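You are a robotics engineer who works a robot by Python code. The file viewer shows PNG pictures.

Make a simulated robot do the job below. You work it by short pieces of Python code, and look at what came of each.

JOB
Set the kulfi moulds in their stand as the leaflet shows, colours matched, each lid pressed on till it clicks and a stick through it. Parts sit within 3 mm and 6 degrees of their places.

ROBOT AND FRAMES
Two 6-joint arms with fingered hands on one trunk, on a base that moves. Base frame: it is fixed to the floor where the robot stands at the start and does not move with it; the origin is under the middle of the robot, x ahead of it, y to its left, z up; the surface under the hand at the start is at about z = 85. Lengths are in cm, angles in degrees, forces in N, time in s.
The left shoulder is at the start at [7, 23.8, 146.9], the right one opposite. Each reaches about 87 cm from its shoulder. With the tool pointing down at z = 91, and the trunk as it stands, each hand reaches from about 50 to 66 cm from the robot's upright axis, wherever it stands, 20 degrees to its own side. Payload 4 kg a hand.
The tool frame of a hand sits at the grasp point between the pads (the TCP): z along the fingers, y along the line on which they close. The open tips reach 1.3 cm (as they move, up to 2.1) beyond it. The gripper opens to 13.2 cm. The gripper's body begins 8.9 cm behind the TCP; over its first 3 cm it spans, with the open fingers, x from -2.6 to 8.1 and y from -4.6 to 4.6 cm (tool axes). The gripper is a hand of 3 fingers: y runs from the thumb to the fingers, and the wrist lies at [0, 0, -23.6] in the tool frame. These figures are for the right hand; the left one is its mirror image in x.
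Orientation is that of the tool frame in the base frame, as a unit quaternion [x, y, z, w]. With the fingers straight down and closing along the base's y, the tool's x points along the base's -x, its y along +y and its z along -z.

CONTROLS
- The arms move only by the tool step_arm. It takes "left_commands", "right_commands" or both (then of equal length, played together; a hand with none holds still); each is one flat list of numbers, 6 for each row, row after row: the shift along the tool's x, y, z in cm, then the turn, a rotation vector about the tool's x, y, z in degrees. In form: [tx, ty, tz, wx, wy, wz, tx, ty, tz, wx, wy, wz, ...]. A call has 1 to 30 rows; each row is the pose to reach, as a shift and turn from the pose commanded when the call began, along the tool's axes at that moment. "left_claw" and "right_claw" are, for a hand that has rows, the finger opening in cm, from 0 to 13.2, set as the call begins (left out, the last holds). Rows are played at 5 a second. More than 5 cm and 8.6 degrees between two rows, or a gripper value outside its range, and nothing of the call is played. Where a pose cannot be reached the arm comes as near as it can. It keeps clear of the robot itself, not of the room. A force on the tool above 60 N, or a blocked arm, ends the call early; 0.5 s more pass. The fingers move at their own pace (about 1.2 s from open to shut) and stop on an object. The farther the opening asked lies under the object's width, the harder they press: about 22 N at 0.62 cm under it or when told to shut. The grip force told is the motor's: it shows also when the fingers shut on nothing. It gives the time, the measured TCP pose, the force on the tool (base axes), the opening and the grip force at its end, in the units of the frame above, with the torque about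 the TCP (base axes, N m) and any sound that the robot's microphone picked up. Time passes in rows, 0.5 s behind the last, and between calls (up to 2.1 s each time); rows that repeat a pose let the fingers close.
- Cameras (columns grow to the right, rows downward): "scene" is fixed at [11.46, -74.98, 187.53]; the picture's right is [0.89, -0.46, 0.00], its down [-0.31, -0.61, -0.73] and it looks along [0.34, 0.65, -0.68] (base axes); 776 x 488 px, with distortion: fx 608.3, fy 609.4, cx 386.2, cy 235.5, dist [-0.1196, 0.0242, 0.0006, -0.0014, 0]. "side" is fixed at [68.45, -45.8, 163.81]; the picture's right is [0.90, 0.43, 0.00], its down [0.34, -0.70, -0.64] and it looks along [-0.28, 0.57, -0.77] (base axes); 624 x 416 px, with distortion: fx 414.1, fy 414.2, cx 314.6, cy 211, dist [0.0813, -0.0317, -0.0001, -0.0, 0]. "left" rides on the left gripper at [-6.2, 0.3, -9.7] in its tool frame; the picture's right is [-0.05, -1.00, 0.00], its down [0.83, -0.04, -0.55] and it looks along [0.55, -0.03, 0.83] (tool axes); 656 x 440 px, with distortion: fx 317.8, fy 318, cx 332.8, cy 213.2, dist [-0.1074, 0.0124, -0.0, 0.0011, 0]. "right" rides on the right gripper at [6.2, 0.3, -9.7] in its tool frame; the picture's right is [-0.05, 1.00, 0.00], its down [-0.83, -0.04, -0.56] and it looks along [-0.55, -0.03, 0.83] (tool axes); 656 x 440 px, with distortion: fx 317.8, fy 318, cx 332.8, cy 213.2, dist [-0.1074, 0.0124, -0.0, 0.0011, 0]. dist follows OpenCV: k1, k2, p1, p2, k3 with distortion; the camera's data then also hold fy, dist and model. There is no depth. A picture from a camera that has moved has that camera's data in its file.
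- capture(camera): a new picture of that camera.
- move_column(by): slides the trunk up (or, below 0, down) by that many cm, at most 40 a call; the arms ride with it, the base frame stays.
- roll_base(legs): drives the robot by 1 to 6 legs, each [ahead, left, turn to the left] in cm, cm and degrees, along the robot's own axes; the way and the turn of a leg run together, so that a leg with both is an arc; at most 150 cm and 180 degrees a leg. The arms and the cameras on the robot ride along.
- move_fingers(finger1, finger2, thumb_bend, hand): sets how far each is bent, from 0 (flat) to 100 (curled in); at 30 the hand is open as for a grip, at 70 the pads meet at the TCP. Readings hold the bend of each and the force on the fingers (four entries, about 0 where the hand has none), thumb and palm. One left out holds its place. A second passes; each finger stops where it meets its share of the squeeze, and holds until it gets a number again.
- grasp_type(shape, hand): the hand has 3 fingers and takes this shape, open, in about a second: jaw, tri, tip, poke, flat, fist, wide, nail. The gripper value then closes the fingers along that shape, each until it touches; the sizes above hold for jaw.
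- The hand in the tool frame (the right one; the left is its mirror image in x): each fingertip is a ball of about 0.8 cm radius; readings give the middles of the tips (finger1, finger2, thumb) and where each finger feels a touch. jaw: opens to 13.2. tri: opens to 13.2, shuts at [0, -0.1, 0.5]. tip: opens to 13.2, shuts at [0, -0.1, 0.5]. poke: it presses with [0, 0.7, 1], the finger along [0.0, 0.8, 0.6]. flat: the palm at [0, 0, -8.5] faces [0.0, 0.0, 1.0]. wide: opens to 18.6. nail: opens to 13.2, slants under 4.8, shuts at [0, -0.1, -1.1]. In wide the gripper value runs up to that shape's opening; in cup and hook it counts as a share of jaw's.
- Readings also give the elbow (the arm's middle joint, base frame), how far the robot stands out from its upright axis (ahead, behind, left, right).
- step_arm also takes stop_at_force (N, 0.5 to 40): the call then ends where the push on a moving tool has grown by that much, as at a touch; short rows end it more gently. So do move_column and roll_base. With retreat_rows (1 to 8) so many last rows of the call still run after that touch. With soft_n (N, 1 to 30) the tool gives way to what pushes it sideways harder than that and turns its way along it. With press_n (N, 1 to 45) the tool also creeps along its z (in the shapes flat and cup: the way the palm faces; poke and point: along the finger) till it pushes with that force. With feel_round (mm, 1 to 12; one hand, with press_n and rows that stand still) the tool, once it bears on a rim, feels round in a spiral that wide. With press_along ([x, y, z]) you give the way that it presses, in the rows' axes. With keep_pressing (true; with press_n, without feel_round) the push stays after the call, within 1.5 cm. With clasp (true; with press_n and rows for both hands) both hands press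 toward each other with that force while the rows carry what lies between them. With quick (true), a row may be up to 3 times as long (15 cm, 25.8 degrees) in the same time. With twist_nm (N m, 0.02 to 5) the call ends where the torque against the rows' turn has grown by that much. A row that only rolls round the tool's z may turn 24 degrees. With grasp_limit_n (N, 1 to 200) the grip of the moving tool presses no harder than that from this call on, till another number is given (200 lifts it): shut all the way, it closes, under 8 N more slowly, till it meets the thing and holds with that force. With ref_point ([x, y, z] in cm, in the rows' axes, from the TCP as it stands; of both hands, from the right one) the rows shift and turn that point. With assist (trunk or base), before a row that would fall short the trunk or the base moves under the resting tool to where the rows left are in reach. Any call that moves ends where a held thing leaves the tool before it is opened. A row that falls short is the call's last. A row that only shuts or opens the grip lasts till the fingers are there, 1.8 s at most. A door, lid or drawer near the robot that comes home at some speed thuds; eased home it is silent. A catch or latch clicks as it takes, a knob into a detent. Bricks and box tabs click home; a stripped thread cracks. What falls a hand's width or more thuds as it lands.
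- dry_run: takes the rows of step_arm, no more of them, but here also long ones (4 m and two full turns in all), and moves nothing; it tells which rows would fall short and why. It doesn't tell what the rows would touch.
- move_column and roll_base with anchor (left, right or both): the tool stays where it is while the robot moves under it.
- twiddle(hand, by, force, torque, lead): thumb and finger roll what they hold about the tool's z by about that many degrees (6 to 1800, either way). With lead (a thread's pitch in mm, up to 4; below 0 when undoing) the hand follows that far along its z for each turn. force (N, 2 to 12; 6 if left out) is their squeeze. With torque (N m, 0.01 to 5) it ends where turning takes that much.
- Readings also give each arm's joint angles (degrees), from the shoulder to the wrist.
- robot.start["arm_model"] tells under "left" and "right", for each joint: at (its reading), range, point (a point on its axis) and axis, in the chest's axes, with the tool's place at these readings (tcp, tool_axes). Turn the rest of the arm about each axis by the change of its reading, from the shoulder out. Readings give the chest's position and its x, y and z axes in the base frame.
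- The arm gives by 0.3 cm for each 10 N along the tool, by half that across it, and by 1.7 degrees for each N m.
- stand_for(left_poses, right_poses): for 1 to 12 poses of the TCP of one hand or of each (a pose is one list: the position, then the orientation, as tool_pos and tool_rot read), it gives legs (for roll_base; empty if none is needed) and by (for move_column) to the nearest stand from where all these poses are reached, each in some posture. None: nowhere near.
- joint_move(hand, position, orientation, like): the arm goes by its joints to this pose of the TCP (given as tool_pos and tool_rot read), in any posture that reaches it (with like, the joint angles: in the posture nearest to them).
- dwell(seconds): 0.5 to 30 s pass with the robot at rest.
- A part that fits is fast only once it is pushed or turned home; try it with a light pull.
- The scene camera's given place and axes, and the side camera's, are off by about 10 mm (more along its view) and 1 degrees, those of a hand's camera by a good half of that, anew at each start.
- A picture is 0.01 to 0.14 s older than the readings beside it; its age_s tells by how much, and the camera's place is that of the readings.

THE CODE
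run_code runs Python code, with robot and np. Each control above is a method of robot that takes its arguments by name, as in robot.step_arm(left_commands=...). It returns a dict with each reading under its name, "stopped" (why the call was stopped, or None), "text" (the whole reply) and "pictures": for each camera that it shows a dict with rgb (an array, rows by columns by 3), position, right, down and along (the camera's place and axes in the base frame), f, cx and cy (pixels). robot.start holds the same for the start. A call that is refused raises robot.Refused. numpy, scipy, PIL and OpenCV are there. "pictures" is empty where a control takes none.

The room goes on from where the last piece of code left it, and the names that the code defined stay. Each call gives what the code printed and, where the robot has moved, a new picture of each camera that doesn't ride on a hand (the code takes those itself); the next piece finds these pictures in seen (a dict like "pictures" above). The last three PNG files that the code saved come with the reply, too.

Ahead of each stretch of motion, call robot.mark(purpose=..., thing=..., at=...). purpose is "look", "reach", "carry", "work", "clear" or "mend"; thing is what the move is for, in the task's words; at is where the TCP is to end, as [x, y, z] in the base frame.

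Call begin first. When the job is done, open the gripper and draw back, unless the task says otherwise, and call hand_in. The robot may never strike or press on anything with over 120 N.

Request:
begin()

```text
The code runs in /workdir/runs/start0.
t: 0.0
left_tool_pos: [54.16, 33.44, 108.07]
left_tool_rot: [0.001, 1.0, 0.0, 0.0]
left_ft_force: [0.0, 0.0, -0.5]
left_ft_torque: [0.05, 0.02, 0.01]
left_finger_gap: 13.17
left_grasp_force: 0.2
left_shape: jaw
left_bend: [30.0, 30.0, 30.0]
left_finger forces: [0.0, 0.1, 0.0, 0.0, 0.0, 0.0]
left_fingertips: [[-1.18, 7.39, 0.48], [1.21, 7.41, 0.46], [-0.05, -7.47, 0.33]]
left_joint angles: [27.9, 15.3, 0.0, 87.6, 15.0, -115.4, 89.3]
left_elbow: [24.1, 32.17, 120.85]
right_tool_pos: [51.59, -17.21, 98.68]
right_tool_rot: [0.001, 1.0, 0.0, -0.001]
right_ft_force: [-0.1, 0.2, 0.1]
right_ft_torque: [-0.04, -0.02, 0.0]
right_finger_gap: 13.16
right_grasp_force: 0.0
right_shape: jaw
right_bend: [30.0, 30.0, 30.0]
right_finger forces: [0.1, 0.0, 0.1, 0.0, 0.0, 0.0]
right_fingertips: [[1.2, 7.45, 0.51], [-1.19, 7.4, 0.45], [-0.04, -7.44, 0.44]]
right_joint angles: [18.7, -10.0, 0.0, 84.7, -9.7, -103.5, -89.0]
right_elbow: [19.73, -18.25, 118.25]
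trunk travel left (down, up): [-91.4, 2.6]
robot x, y, heading: [0.01, -0.05, -0.1]
stands out: [62.9, 23.5, 41.8, 30.0]
chest position: [0.41, 0.2, 146.78]
chest axes: [[1.0, 0.0, -0.0027], [0.0, 1.0, -0.0006], [0.0027, 0.0006, 1.0]]
at 0 s; pictures: scene, side
```

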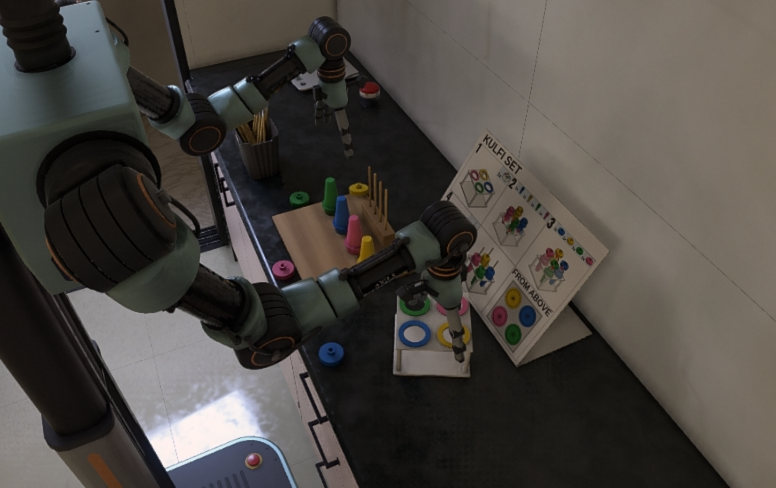

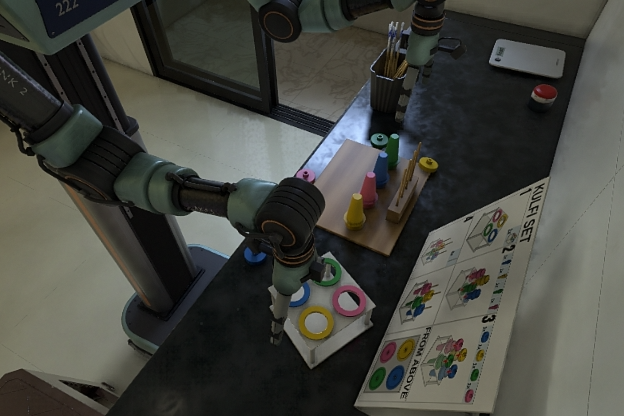

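```python
from PIL import Image
import cv2, json
print(robot.start.keys())
for k,v in robot.start['pictures'].items():
    print(k,{a:(b if a!='rgb' else b.shape) for a,b in v.items()})
print(robot.start['arm_model'])
P={}
for c in ['left','right','scene','side']:
    r=robot.capture(camera=c)
    P[c]=r['pictures'][c]
    print(c,{a:(b if a!='rgb' else b.shape) for a,b in P[c].items()})
def save(img,name,s=2,box=None,g=1.0):
    if isinstance(img,dict): img=img['rgb']
    if box: img=img[box[1]:box[3],box[0]:box[2]]
    img=np.asarray(img)
    if g!=1.0: img=(255*(img/255.)**g).astype(np.uint8)
    im=Image.fromarray(img).resize((int(img.shape[1]*s),int(img.shape[0]*s)),Image.BICUBIC)
    im.save(name)
save(P['left'],'l.png',2,g=0.7);save(P['right'],'r.png',2,g=0.7)
save(P['scene'],'s.png',4,(250,120,630,400),g=0.7)
```

```text
dict_keys(['stopped', 'text', 't', 'left_tool_pos', 'left_tool_rot', 'left_ft_force', 'left_ft_torque', 'left_finger_gap', 'left_grasp_force', 'left_shape', 'left_bend', 'left_finger forces', 'left_fingertips', 'left_joint angles', 'left_elbow', 'right_tool_pos', 'right_tool_rot', 'right_ft_force', 'right_ft_torque', 'right_finger_gap', 'right_grasp_force', 'right_shape', 'right_bend', 'right_finger forces', 'right_fingertips', 'right_joint angles', 'right_elbow', 'trunk travel left (down, up)', 'robot x, y, heading', 'stands out', 'chest position', 'chest axes', 'pictures', 'arm_model'])
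scene {'position': array([ 11.46, -74.98, 187.53]), 'right': array([ 0.8877, -0.4604,  0.    ]), 'down': array([-0.3141, -0.6055, -0.7312]), 'along': array([ 0.3367,  0.6491, -0.6821]), 'f': 608.3, 'cx': 386.2, 'cy': 235.5, 'fy': 609.4, 'dist': array([-0.1196,  0.0242,  0.0006, -0.0014,  0.    ]), 'model': 'radial', 'age_s': 0.066, 'rgb': (488, 776, 3)}
right {'position': array([ 45.51, -16.89, 108.33]), 'right': array([ 5.230e-02,  9.986e-01, -3.000e-04]), 'down': array([ 0.8315, -0.0434,  0.5538]), 'along': array([ 0.553 , -0.0292, -0.8326]), 'f': 317.8, 'cx': 332.8, 'cy': 213.2, 'fy': 318.0, 'dist': array([-0.1074,  0.0124, -0.    ,  0.0011,  0.    ]), 'model': 'radial', 'age_s': 0.044, 'rgb': (440, 656, 3)}
left {'position': array([ 60.43,  33.76, 117.82]), 'right': array([ 5.160e-02, -9.987e-01, -9.000e-04]), 'down': array([-0.8308, -0.0434,  0.5548]), 'along': array([-0.5542, -0.0279, -0.8319]), 'f': 317.8, 'cx': 332.8, 'cy': 213.2, 'fy': 318.0, 'dist': array([-0.1074,  0.0124, -0.    ,  0.0011,  0.    ]), 'model': 'radial', 'age_s': 0.026, 'rgb': (440, 656, 3)}
side {'position': array([ 68.45, -45.8 , 163.81]), 'right': array([0.9007, 0.4345, 0.    ]), 'down': array([ 0.3355, -0.6954, -0.6355]), 'along': array([-0.2761,  0.5724, -0.7721]), 'f': 414.1, 'cx': 314.6, 'cy': 211.0, 'fy': 414.2, 'dist': array([ 0.0813, -0.0317, -0.0001, -0.    ,  0.    ]), 'model': 'radial', 'age_s': 0.101, 'rgb': (416, 624, 3)}
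{'left': {'at': [27.91, 15.31, 0.0, 87.56, 15.01, -115.39, 89.29], 'range': [[-66.0, 170.0], [-23.0, 147.0], [0.0, 0.0], [2.0, 144.0], [-164.0, 164.0], [-115.0, 115.0], [-172.0, 172.0]], 'point': [[6.6, 16.7, 0.07], [6.6, 23.68, 0.08], [10.96, 26.22, -8.11], [23.78, 32.16, -25.79], [34.12, 33.06, -24.01], [53.45, 33.3, -14.71], [53.48, 33.3, -20.21]], 'axis': [[0.0, -1.0, -0.0006], [0.8824, -0.0003, 0.4705], [0.0, 0.0, 0.0], [0.1243, -0.9644, -0.2336], [-0.9009, -0.011, -0.4339], [0.0123, -0.9999, -0.0002], [-0.0057, -0.0003, 1.0]], 'slides': [False, False, False, False, False, False, False], 'tcp': [53.58, 33.3, -38.34], 'tool_axes': [[-1.0, 0.0002, -0.0057], [0.0002, 1.0, 0.0003], [0.0057, 0.0003, -1.0]]}, 'right': {'at': [18.75, -9.99, 0.0, 84.72, -9.72, -103.45, -89.04], 'range': [[-66.0, 170.0], [-23.0, 147.0], [0.0, 0.0], [2.0, 144.0], [-164.0, 164.0], [-115.0, 115.0], [-172.0, 172.0]], 'point': [[6.6, -16.87, 0.05], [6.6, -23.85, 0.05], [9.67, -22.18, -8.91], [19.66, -18.27, -28.84], [30.15, -17.6, -29.32], [50.99, -17.26, -24.24], [51.02, -17.25, -29.74]], 'axis': [[0.0, -1.0, -0.0006], [-0.946, 0.0002, -0.324], [0.0, 0.0, 0.0], [0.0562, -0.9847, -0.1648], [0.9714, 0.0158, 0.2369], [0.0165, -0.9999, -0.0008], [0.0044, 0.0008, -1.0]], 'slides': [False, False, False, False, False, False, False], 'tcp': [51.1, -17.24, -47.87], 'tool_axes': [[-1.0, 0.0003, -0.0044], [0.0003, 1.0, 0.0008], [0.0044, 0.0008, -1.0]]}}
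left {'position': array([ 60.43,  33.76, 117.82]), 'right': array([ 5.160e-02, -9.987e-01, -9.000e-04]), 'down': array([-0.8308, -0.0434,  0.5548]), 'along': array([-0.5542, -0.0279, -0.8319]), 'f': 317.8, 'cx': 332.8, 'cy': 213.2, 'fy': 318.0, 'dist': array([-0.1074,  0.0124, -0.    ,  0.0011,  0.    ]), 'model': 'radial', 'age_s': 0.026, 'rgb': (440, 656, 3)}
right {'position': array([ 45.51, -16.89, 108.33]), 'right': array([ 5.230e-02,  9.986e-01, -3.000e-04]), 'down': array([ 0.8315, -0.0434,  0.5538]), 'along': array([ 0.553 , -0.0292, -0.8326]), 'f': 317.8, 'cx': 332.8, 'cy': 213.2, 'fy': 318.0, 'dist': array([-0.1074,  0.0124, -0.    ,  0.0011,  0.    ]), 'model': 'radial', 'age_s': 0.044, 'rgb': (440, 656, 3)}
scene {'position': array([ 11.46, -74.98, 187.53]), 'right': array([ 0.8877, -0.4604,  0.    ]), 'down': array([-0.3141, -0.6055, -0.7312]), 'along': array([ 0.3367,  0.6491, -0.6821]), 'f': 608.3, 'cx': 386.2, 'cy': 235.5, 'fy': 609.4, 'dist': array([-0.1196,  0.0242,  0.0006, -0.0014,  0.    ]), 'model': 'radial', 'age_s': 0.066, 'rgb': (488, 776, 3)}
side {'position': array([ 68.45, -45.8 , 163.81]), 'right': array([0.9007, 0.4345, 0.    ]), 'down': array([ 0.3355, -0.6954, -0.6355]), 'along': array([-0.2761,  0.5724, -0.7721]), 'f': 414.1, 'cx': 314.6, 'cy': 211.0, 'fy': 414.2, 'dist': array([ 0.0813, -0.0317, -0.0001, -0.    ,  0.    ]), 'model': 'radial', 'age_s': 0.101, 'rgb': (416, 624, 3)}
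at 0 s; pictures: l.png, r.png, s.png
```

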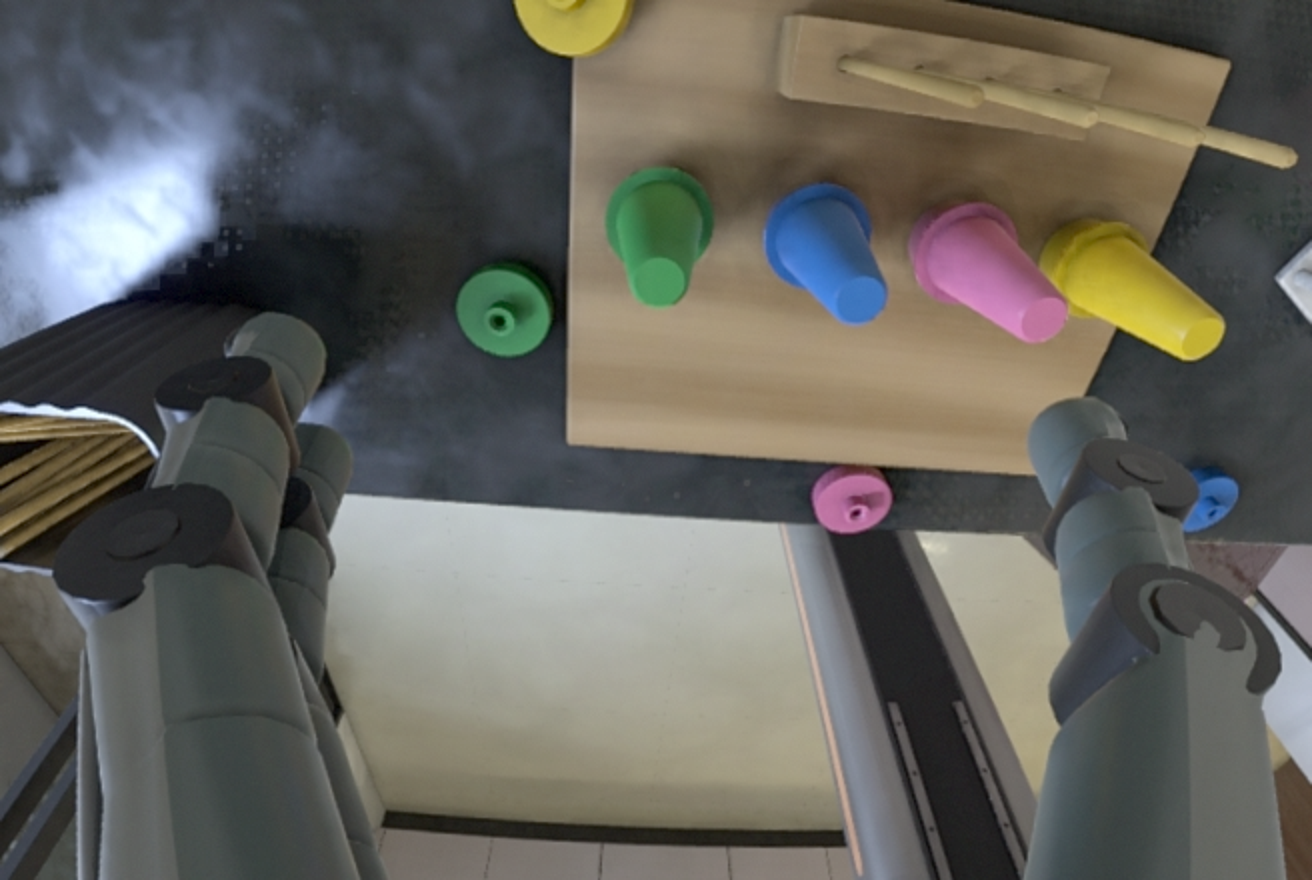

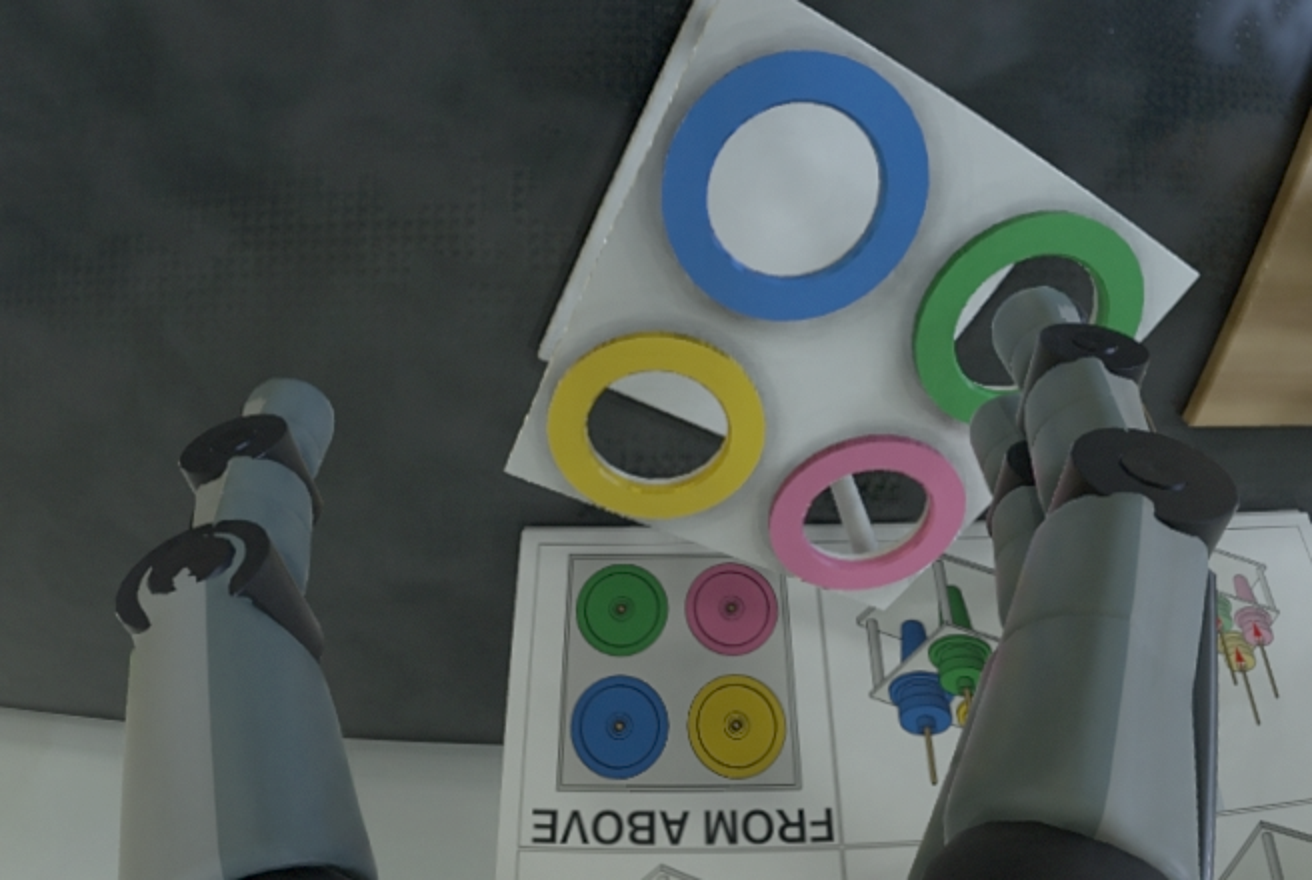

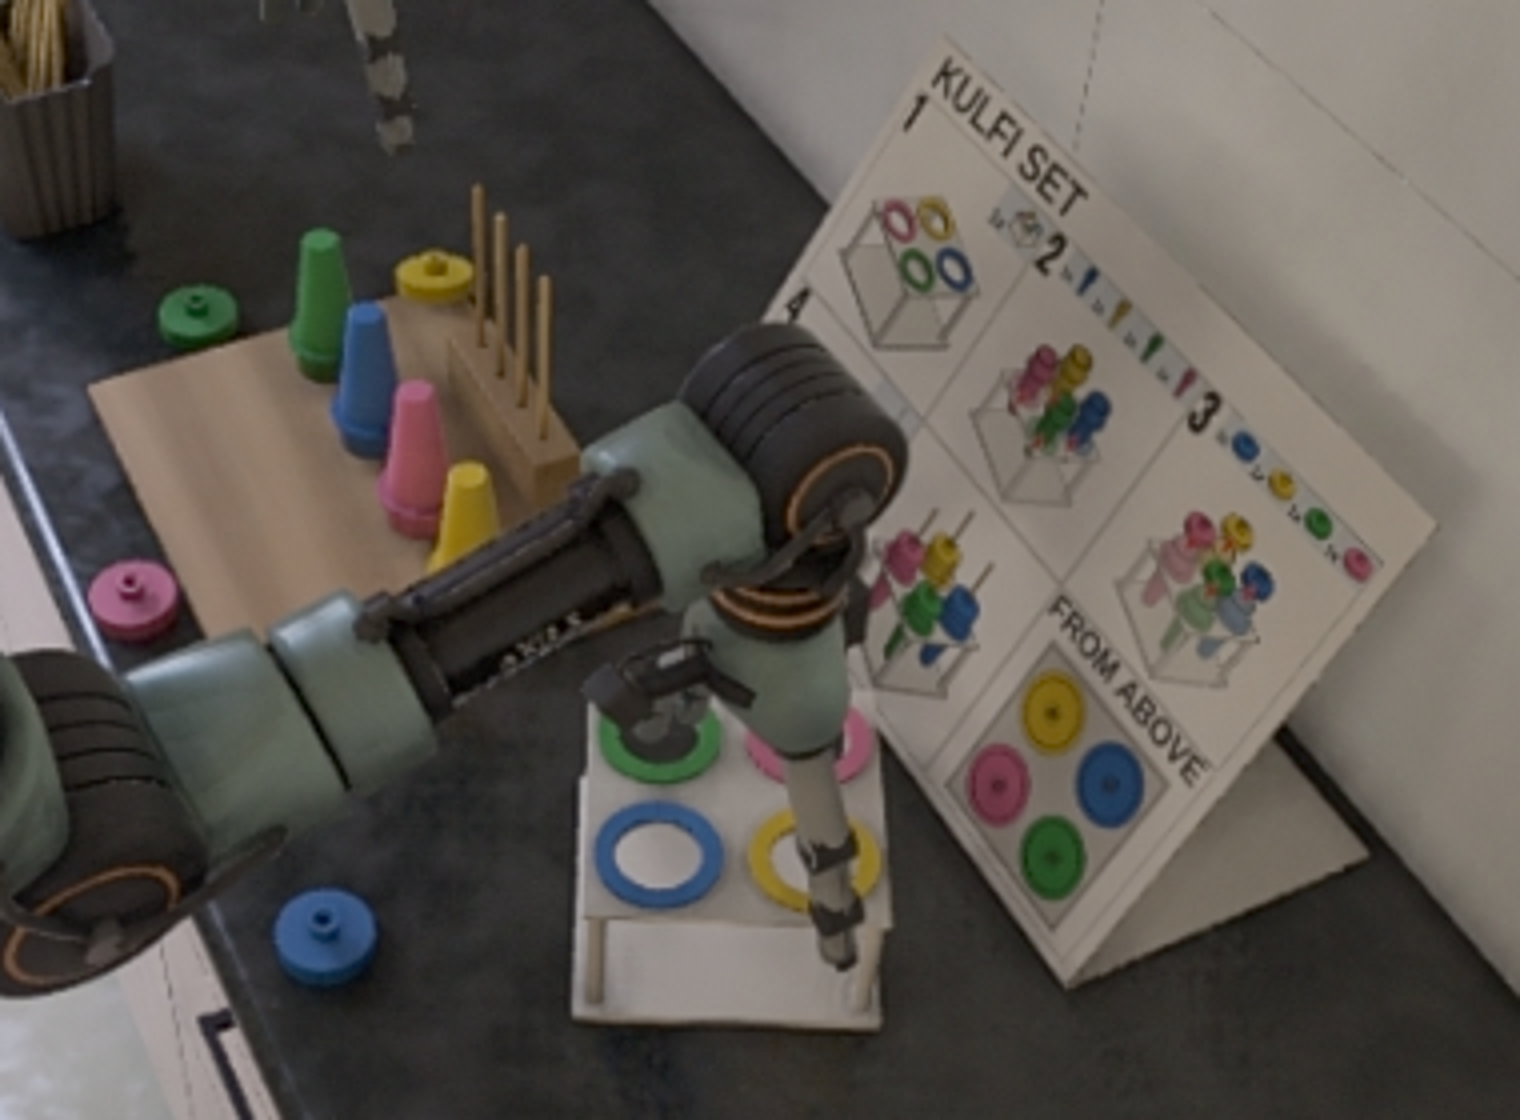

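```python
def avg(c,n=6):
    ps=[robot.capture(camera=c)['pictures'][c] for i in range(n)]
    p=dict(ps[-1]); p['rgb']=np.mean([q['rgb'].astype(float) for q in ps],0).round().astype(np.uint8)
    return p
P0={c:avg(c) for c in ['left','right','scene','side']}
save(np.rot90(P0['side']['rgb'][170:416,350:560],1).copy(),'a.png',5,g=0.7)
save(P0['side'],'b.png',5,(235,110,455,380),g=0.7)
save(P0['scene'],'c.png',6,(440,120,620,370),g=0.7)
```

```text
at 0 s; pictures: a.png, b.png, c.png
```

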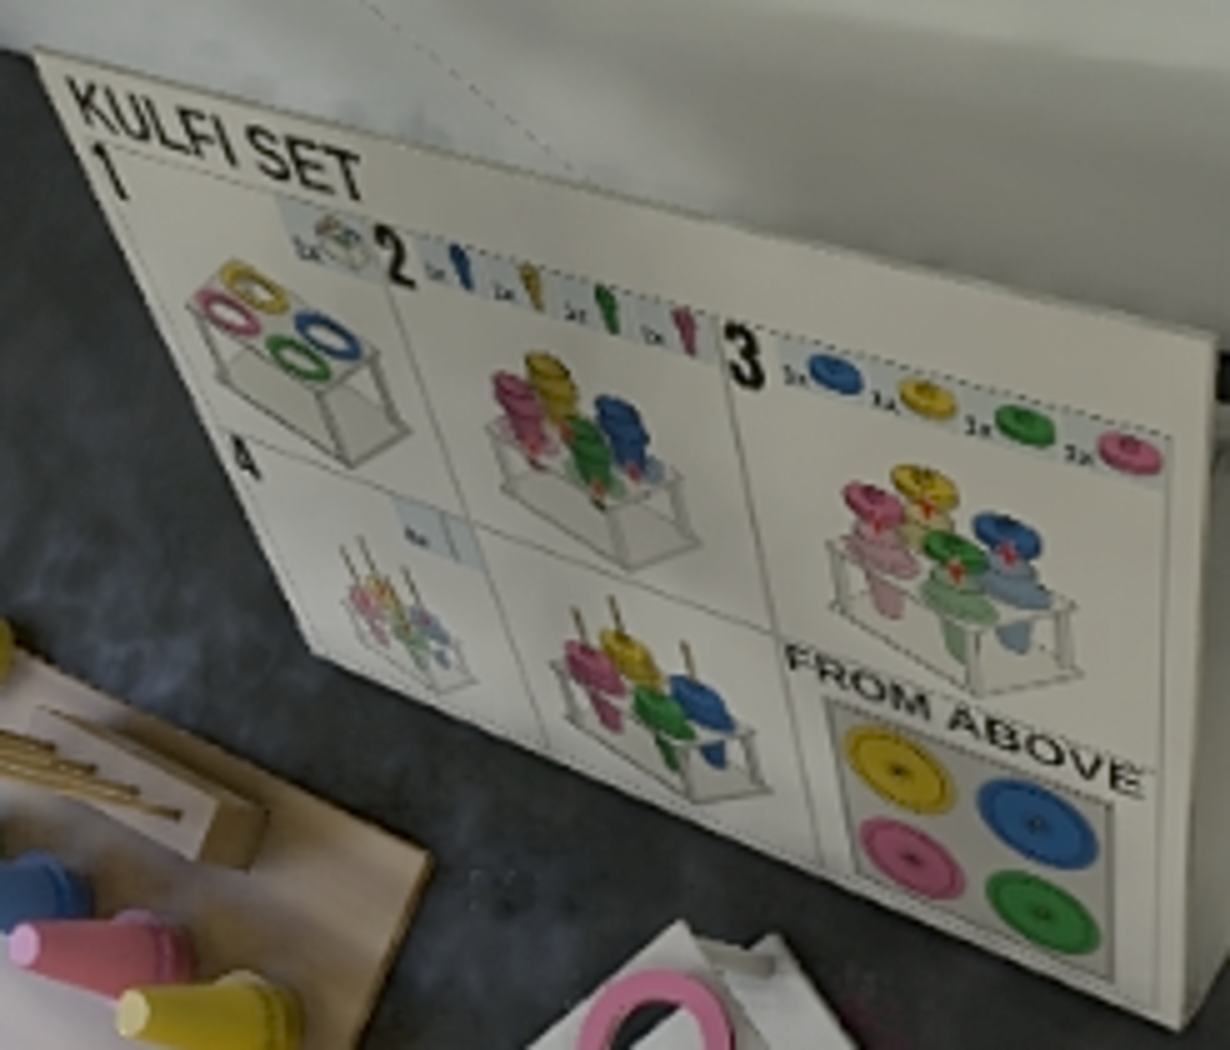

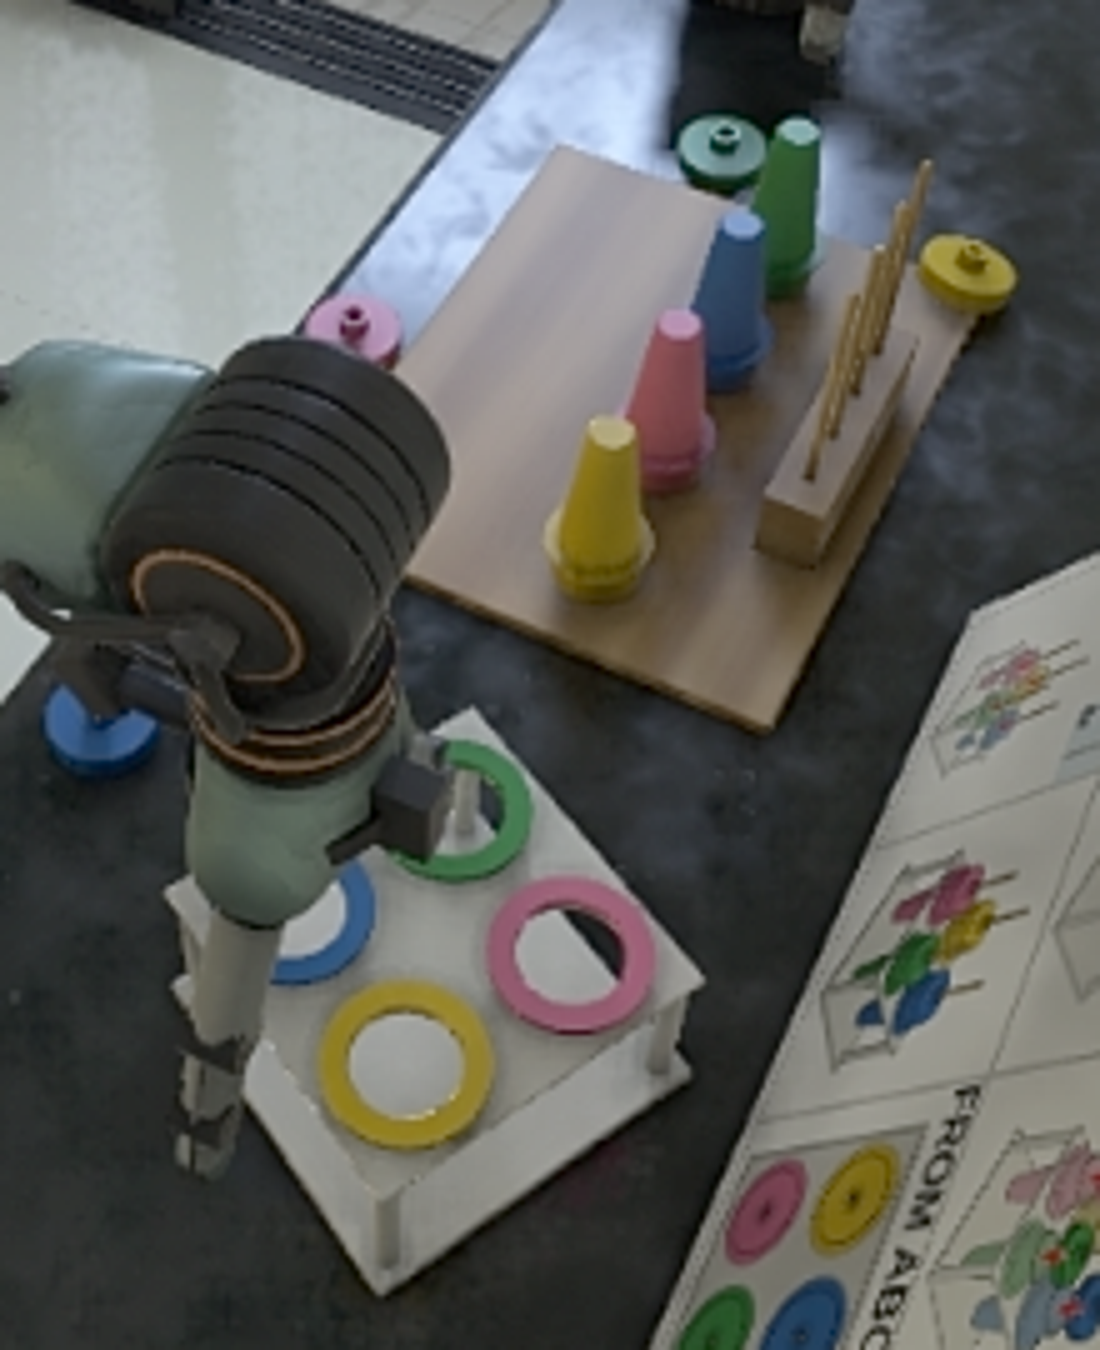

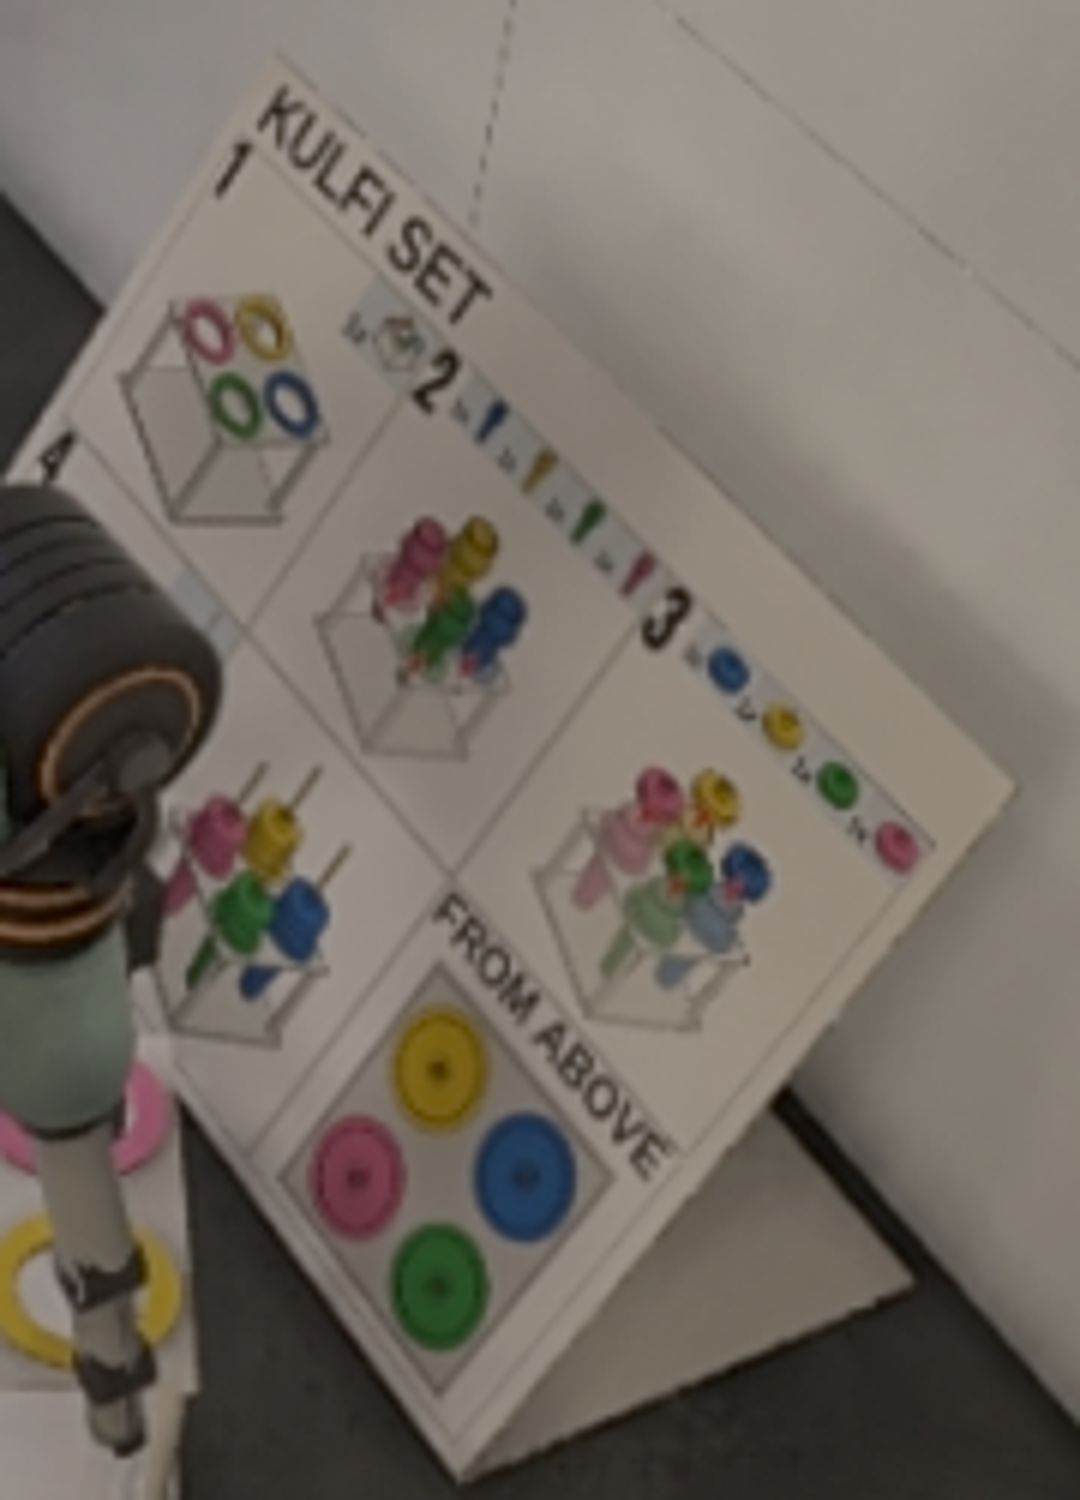

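```python
from scipy.spatial.transform import Rotation as Rot
from scipy.optimize import least_squares
from PIL import ImageDraw
np.set_printoptions(precision=2,suppress=True,linewidth=160)
def camR(p):
    R=np.array([p['right'],p['down'],p['along']]).T
    u,s,vt=np.linalg.svd(R); return u@vt
def proj(p,X,R=None,t=None):
    X=np.atleast_2d(np.array(X,float))
    R=camR(p) if R is None else R; t=p['position'] if t is None else t
    Y=(X-t)@R
    x=Y[:,0]/Y[:,2];y=Y[:,1]/Y[:,2]
    k1,k2,p1,p2,k3=p['dist'];r2=x*x+y*y
    d=1+k1*r2+k2*r2**2+k3*r2**3
    xd=x*d+2*p1*x*y+p2*(r2+2*x*x);yd=y*d+p1*(r2+2*y*y)+2*p2*x*y
    return np.c_[p['f']*xd+p['cx'],p['fy']*yd+p['cy']]
def ray(p,uv):
    K=np.array([[p['f'],0,p['cx']],[0,p['fy'],p['cy']],[0,0,1]])
    uv=np.atleast_2d(np.array(uv,float))
    n=cv2.undistortPointsIter(uv.reshape(-1,1,2),K,np.array(p['dist']),None,None,(3,50,1e-9)).reshape(-1,2)
    d=np.c_[n,np.ones(len(n))]@camR(p).T
    return d/np.linalg.norm(d,axis=1)[:,None]
def onz(p,uv,z):
    d=ray(p,uv);return p['position']+d*((z-p['position'][2])/d[:,2])[:,None]
def tri(obs):
    A=np.zeros((3,3));b=np.zeros(3)
    for p,uv in obs:
        d=ray(p,uv)[0];M=np.eye(3)-np.outer(d,d);A+=M;b+=M@p['position']
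    X=np.linalg.solve(A,b)
    return X,[np.round(proj(p,X)[0]-uv,1) for p,uv in obs]
def zoom(p,name,box,s,g=0.7,pts=None,curves=None,grid=10):
    img=p['rgb'][box[1]:box[3],box[0]:box[2]]
    img=(255*(img/255.)**g).astype(np.uint8)
    im=Image.fromarray(img).resize((int(img.shape[1]*s),int(img.shape[0]*s)),Image.BICUBIC)
    d=ImageDraw.Draw(im)
    T=lambda u,v:((u+0.5-box[0])*s,(v+0.5-box[1])*s)
    if grid:
        for u in range((box[0]//grid+1)*grid,box[2],grid):
            x,_=T(u,0);d.line([x,0,x,8],fill=(255,0,0));d.text((x-8,9),str(u),fill=(255,60,60))
        for v in range((box[1]//grid+1)*grid,box[3],grid):
            _,y=T(0,v);d.line([0,y,8,y],fill=(255,0,0));d.text((10,y-5),str(v),fill=(255,60,60))
    if pts is not None:
        for u,v in pts:
            x,y=T(u,v);d.line([x-5,y,x+5,y],fill=(255,0,0));d.line([x,y-5,x,y+5],fill=(255,0,0))
    if curves is not None:
        for c in curves:
            for u,v in c:
                x,y=T(u,v);d.ellipse([x-1,y-1,x+1,y+1],fill=(255,0,0))
    if name: im.save(name)
    return im
def z2p(x,y,box,s): return np.array([x/s+box[0]-0.5,y/s+box[1]-0.5])
zoom(P0['left'],'a.png',(215,0,656,280),3.5,grid=20)
zoom(P0['side'],'b.png',(290,125,450,265),9)
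zoom(P0['scene'],'c.png',(262,155,412,295),9)
```

```text
at 0 s; pictures: a.png, b.png, c.png
```

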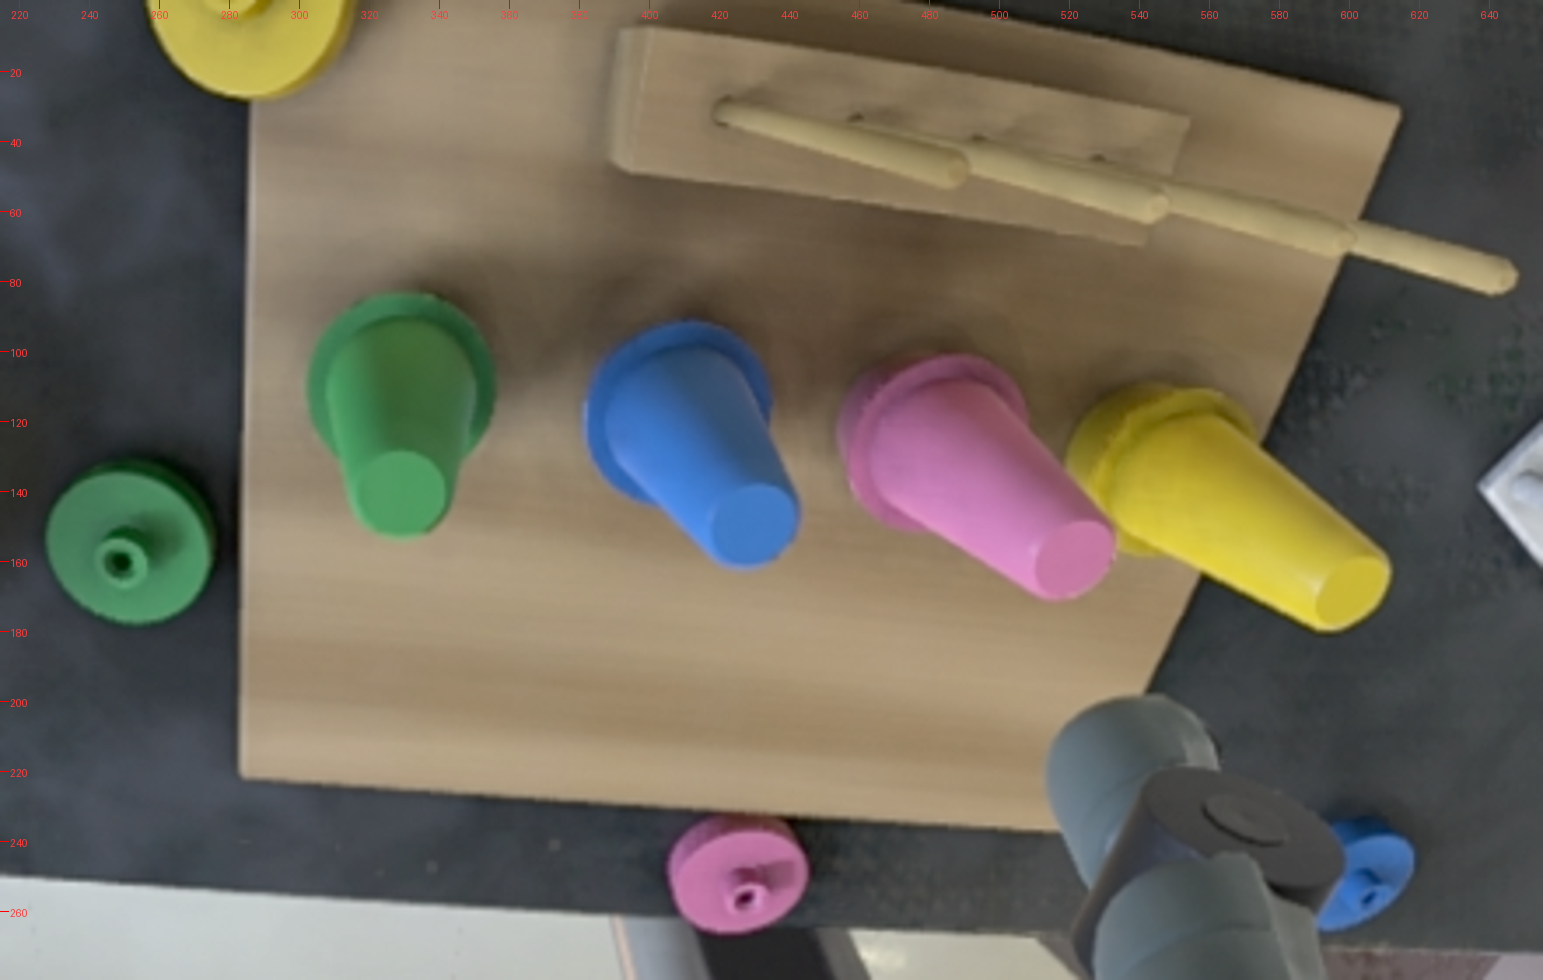

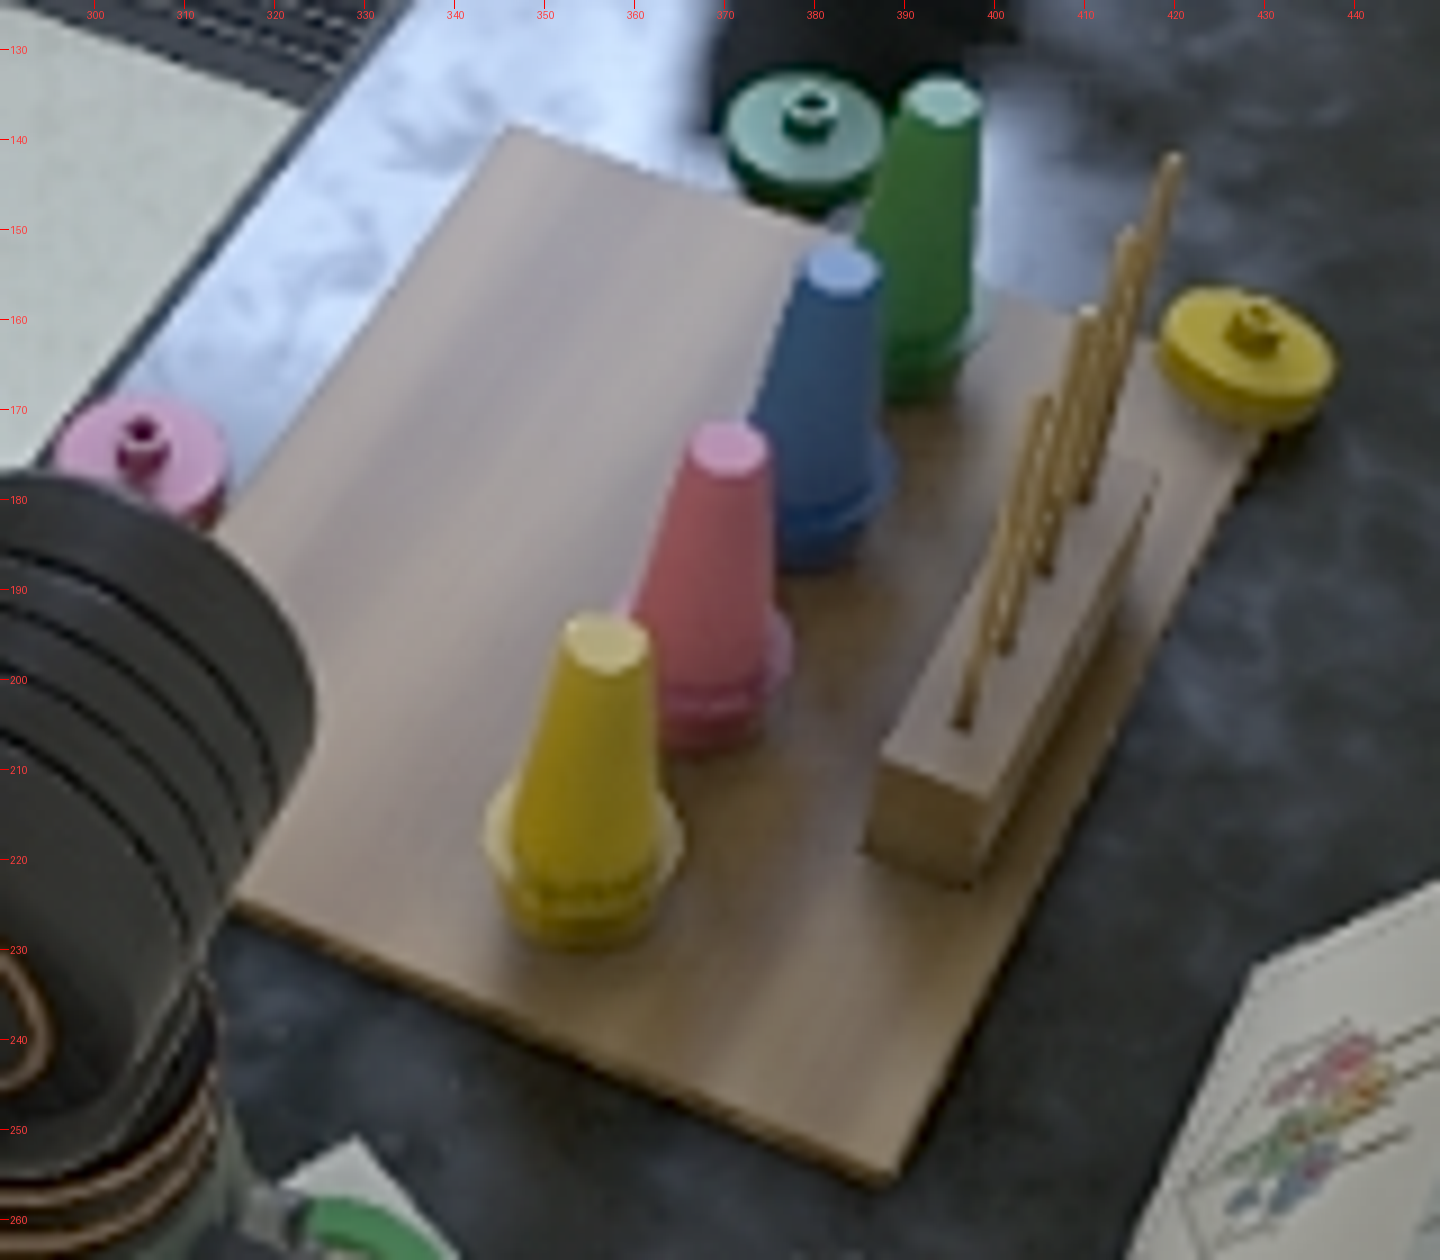

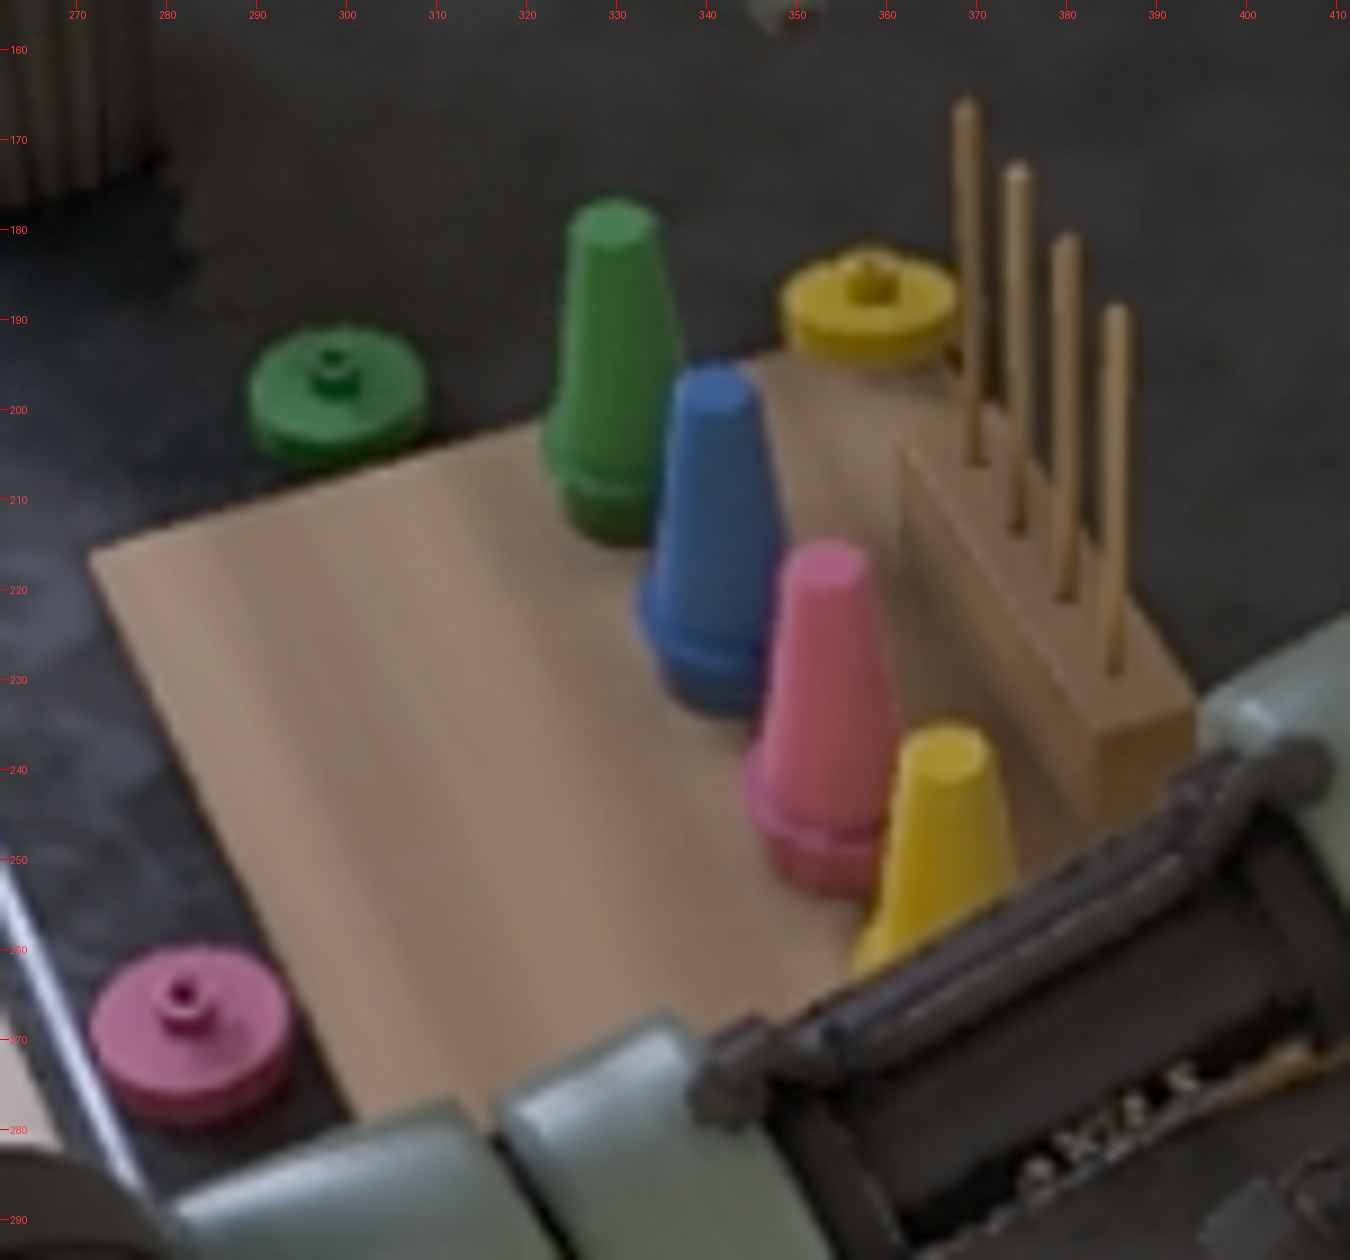

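```python
zoom(P0['right'],'a.png',(240,0,656,320),3.5,grid=20)
zoom(P0['side'],'b.png',(235,235,395,380),9)
zoom(P0['scene'],'c.png',(310,280,485,385),8.5)
```

```text
at 0 s; pictures: a.png, b.png, c.png
```

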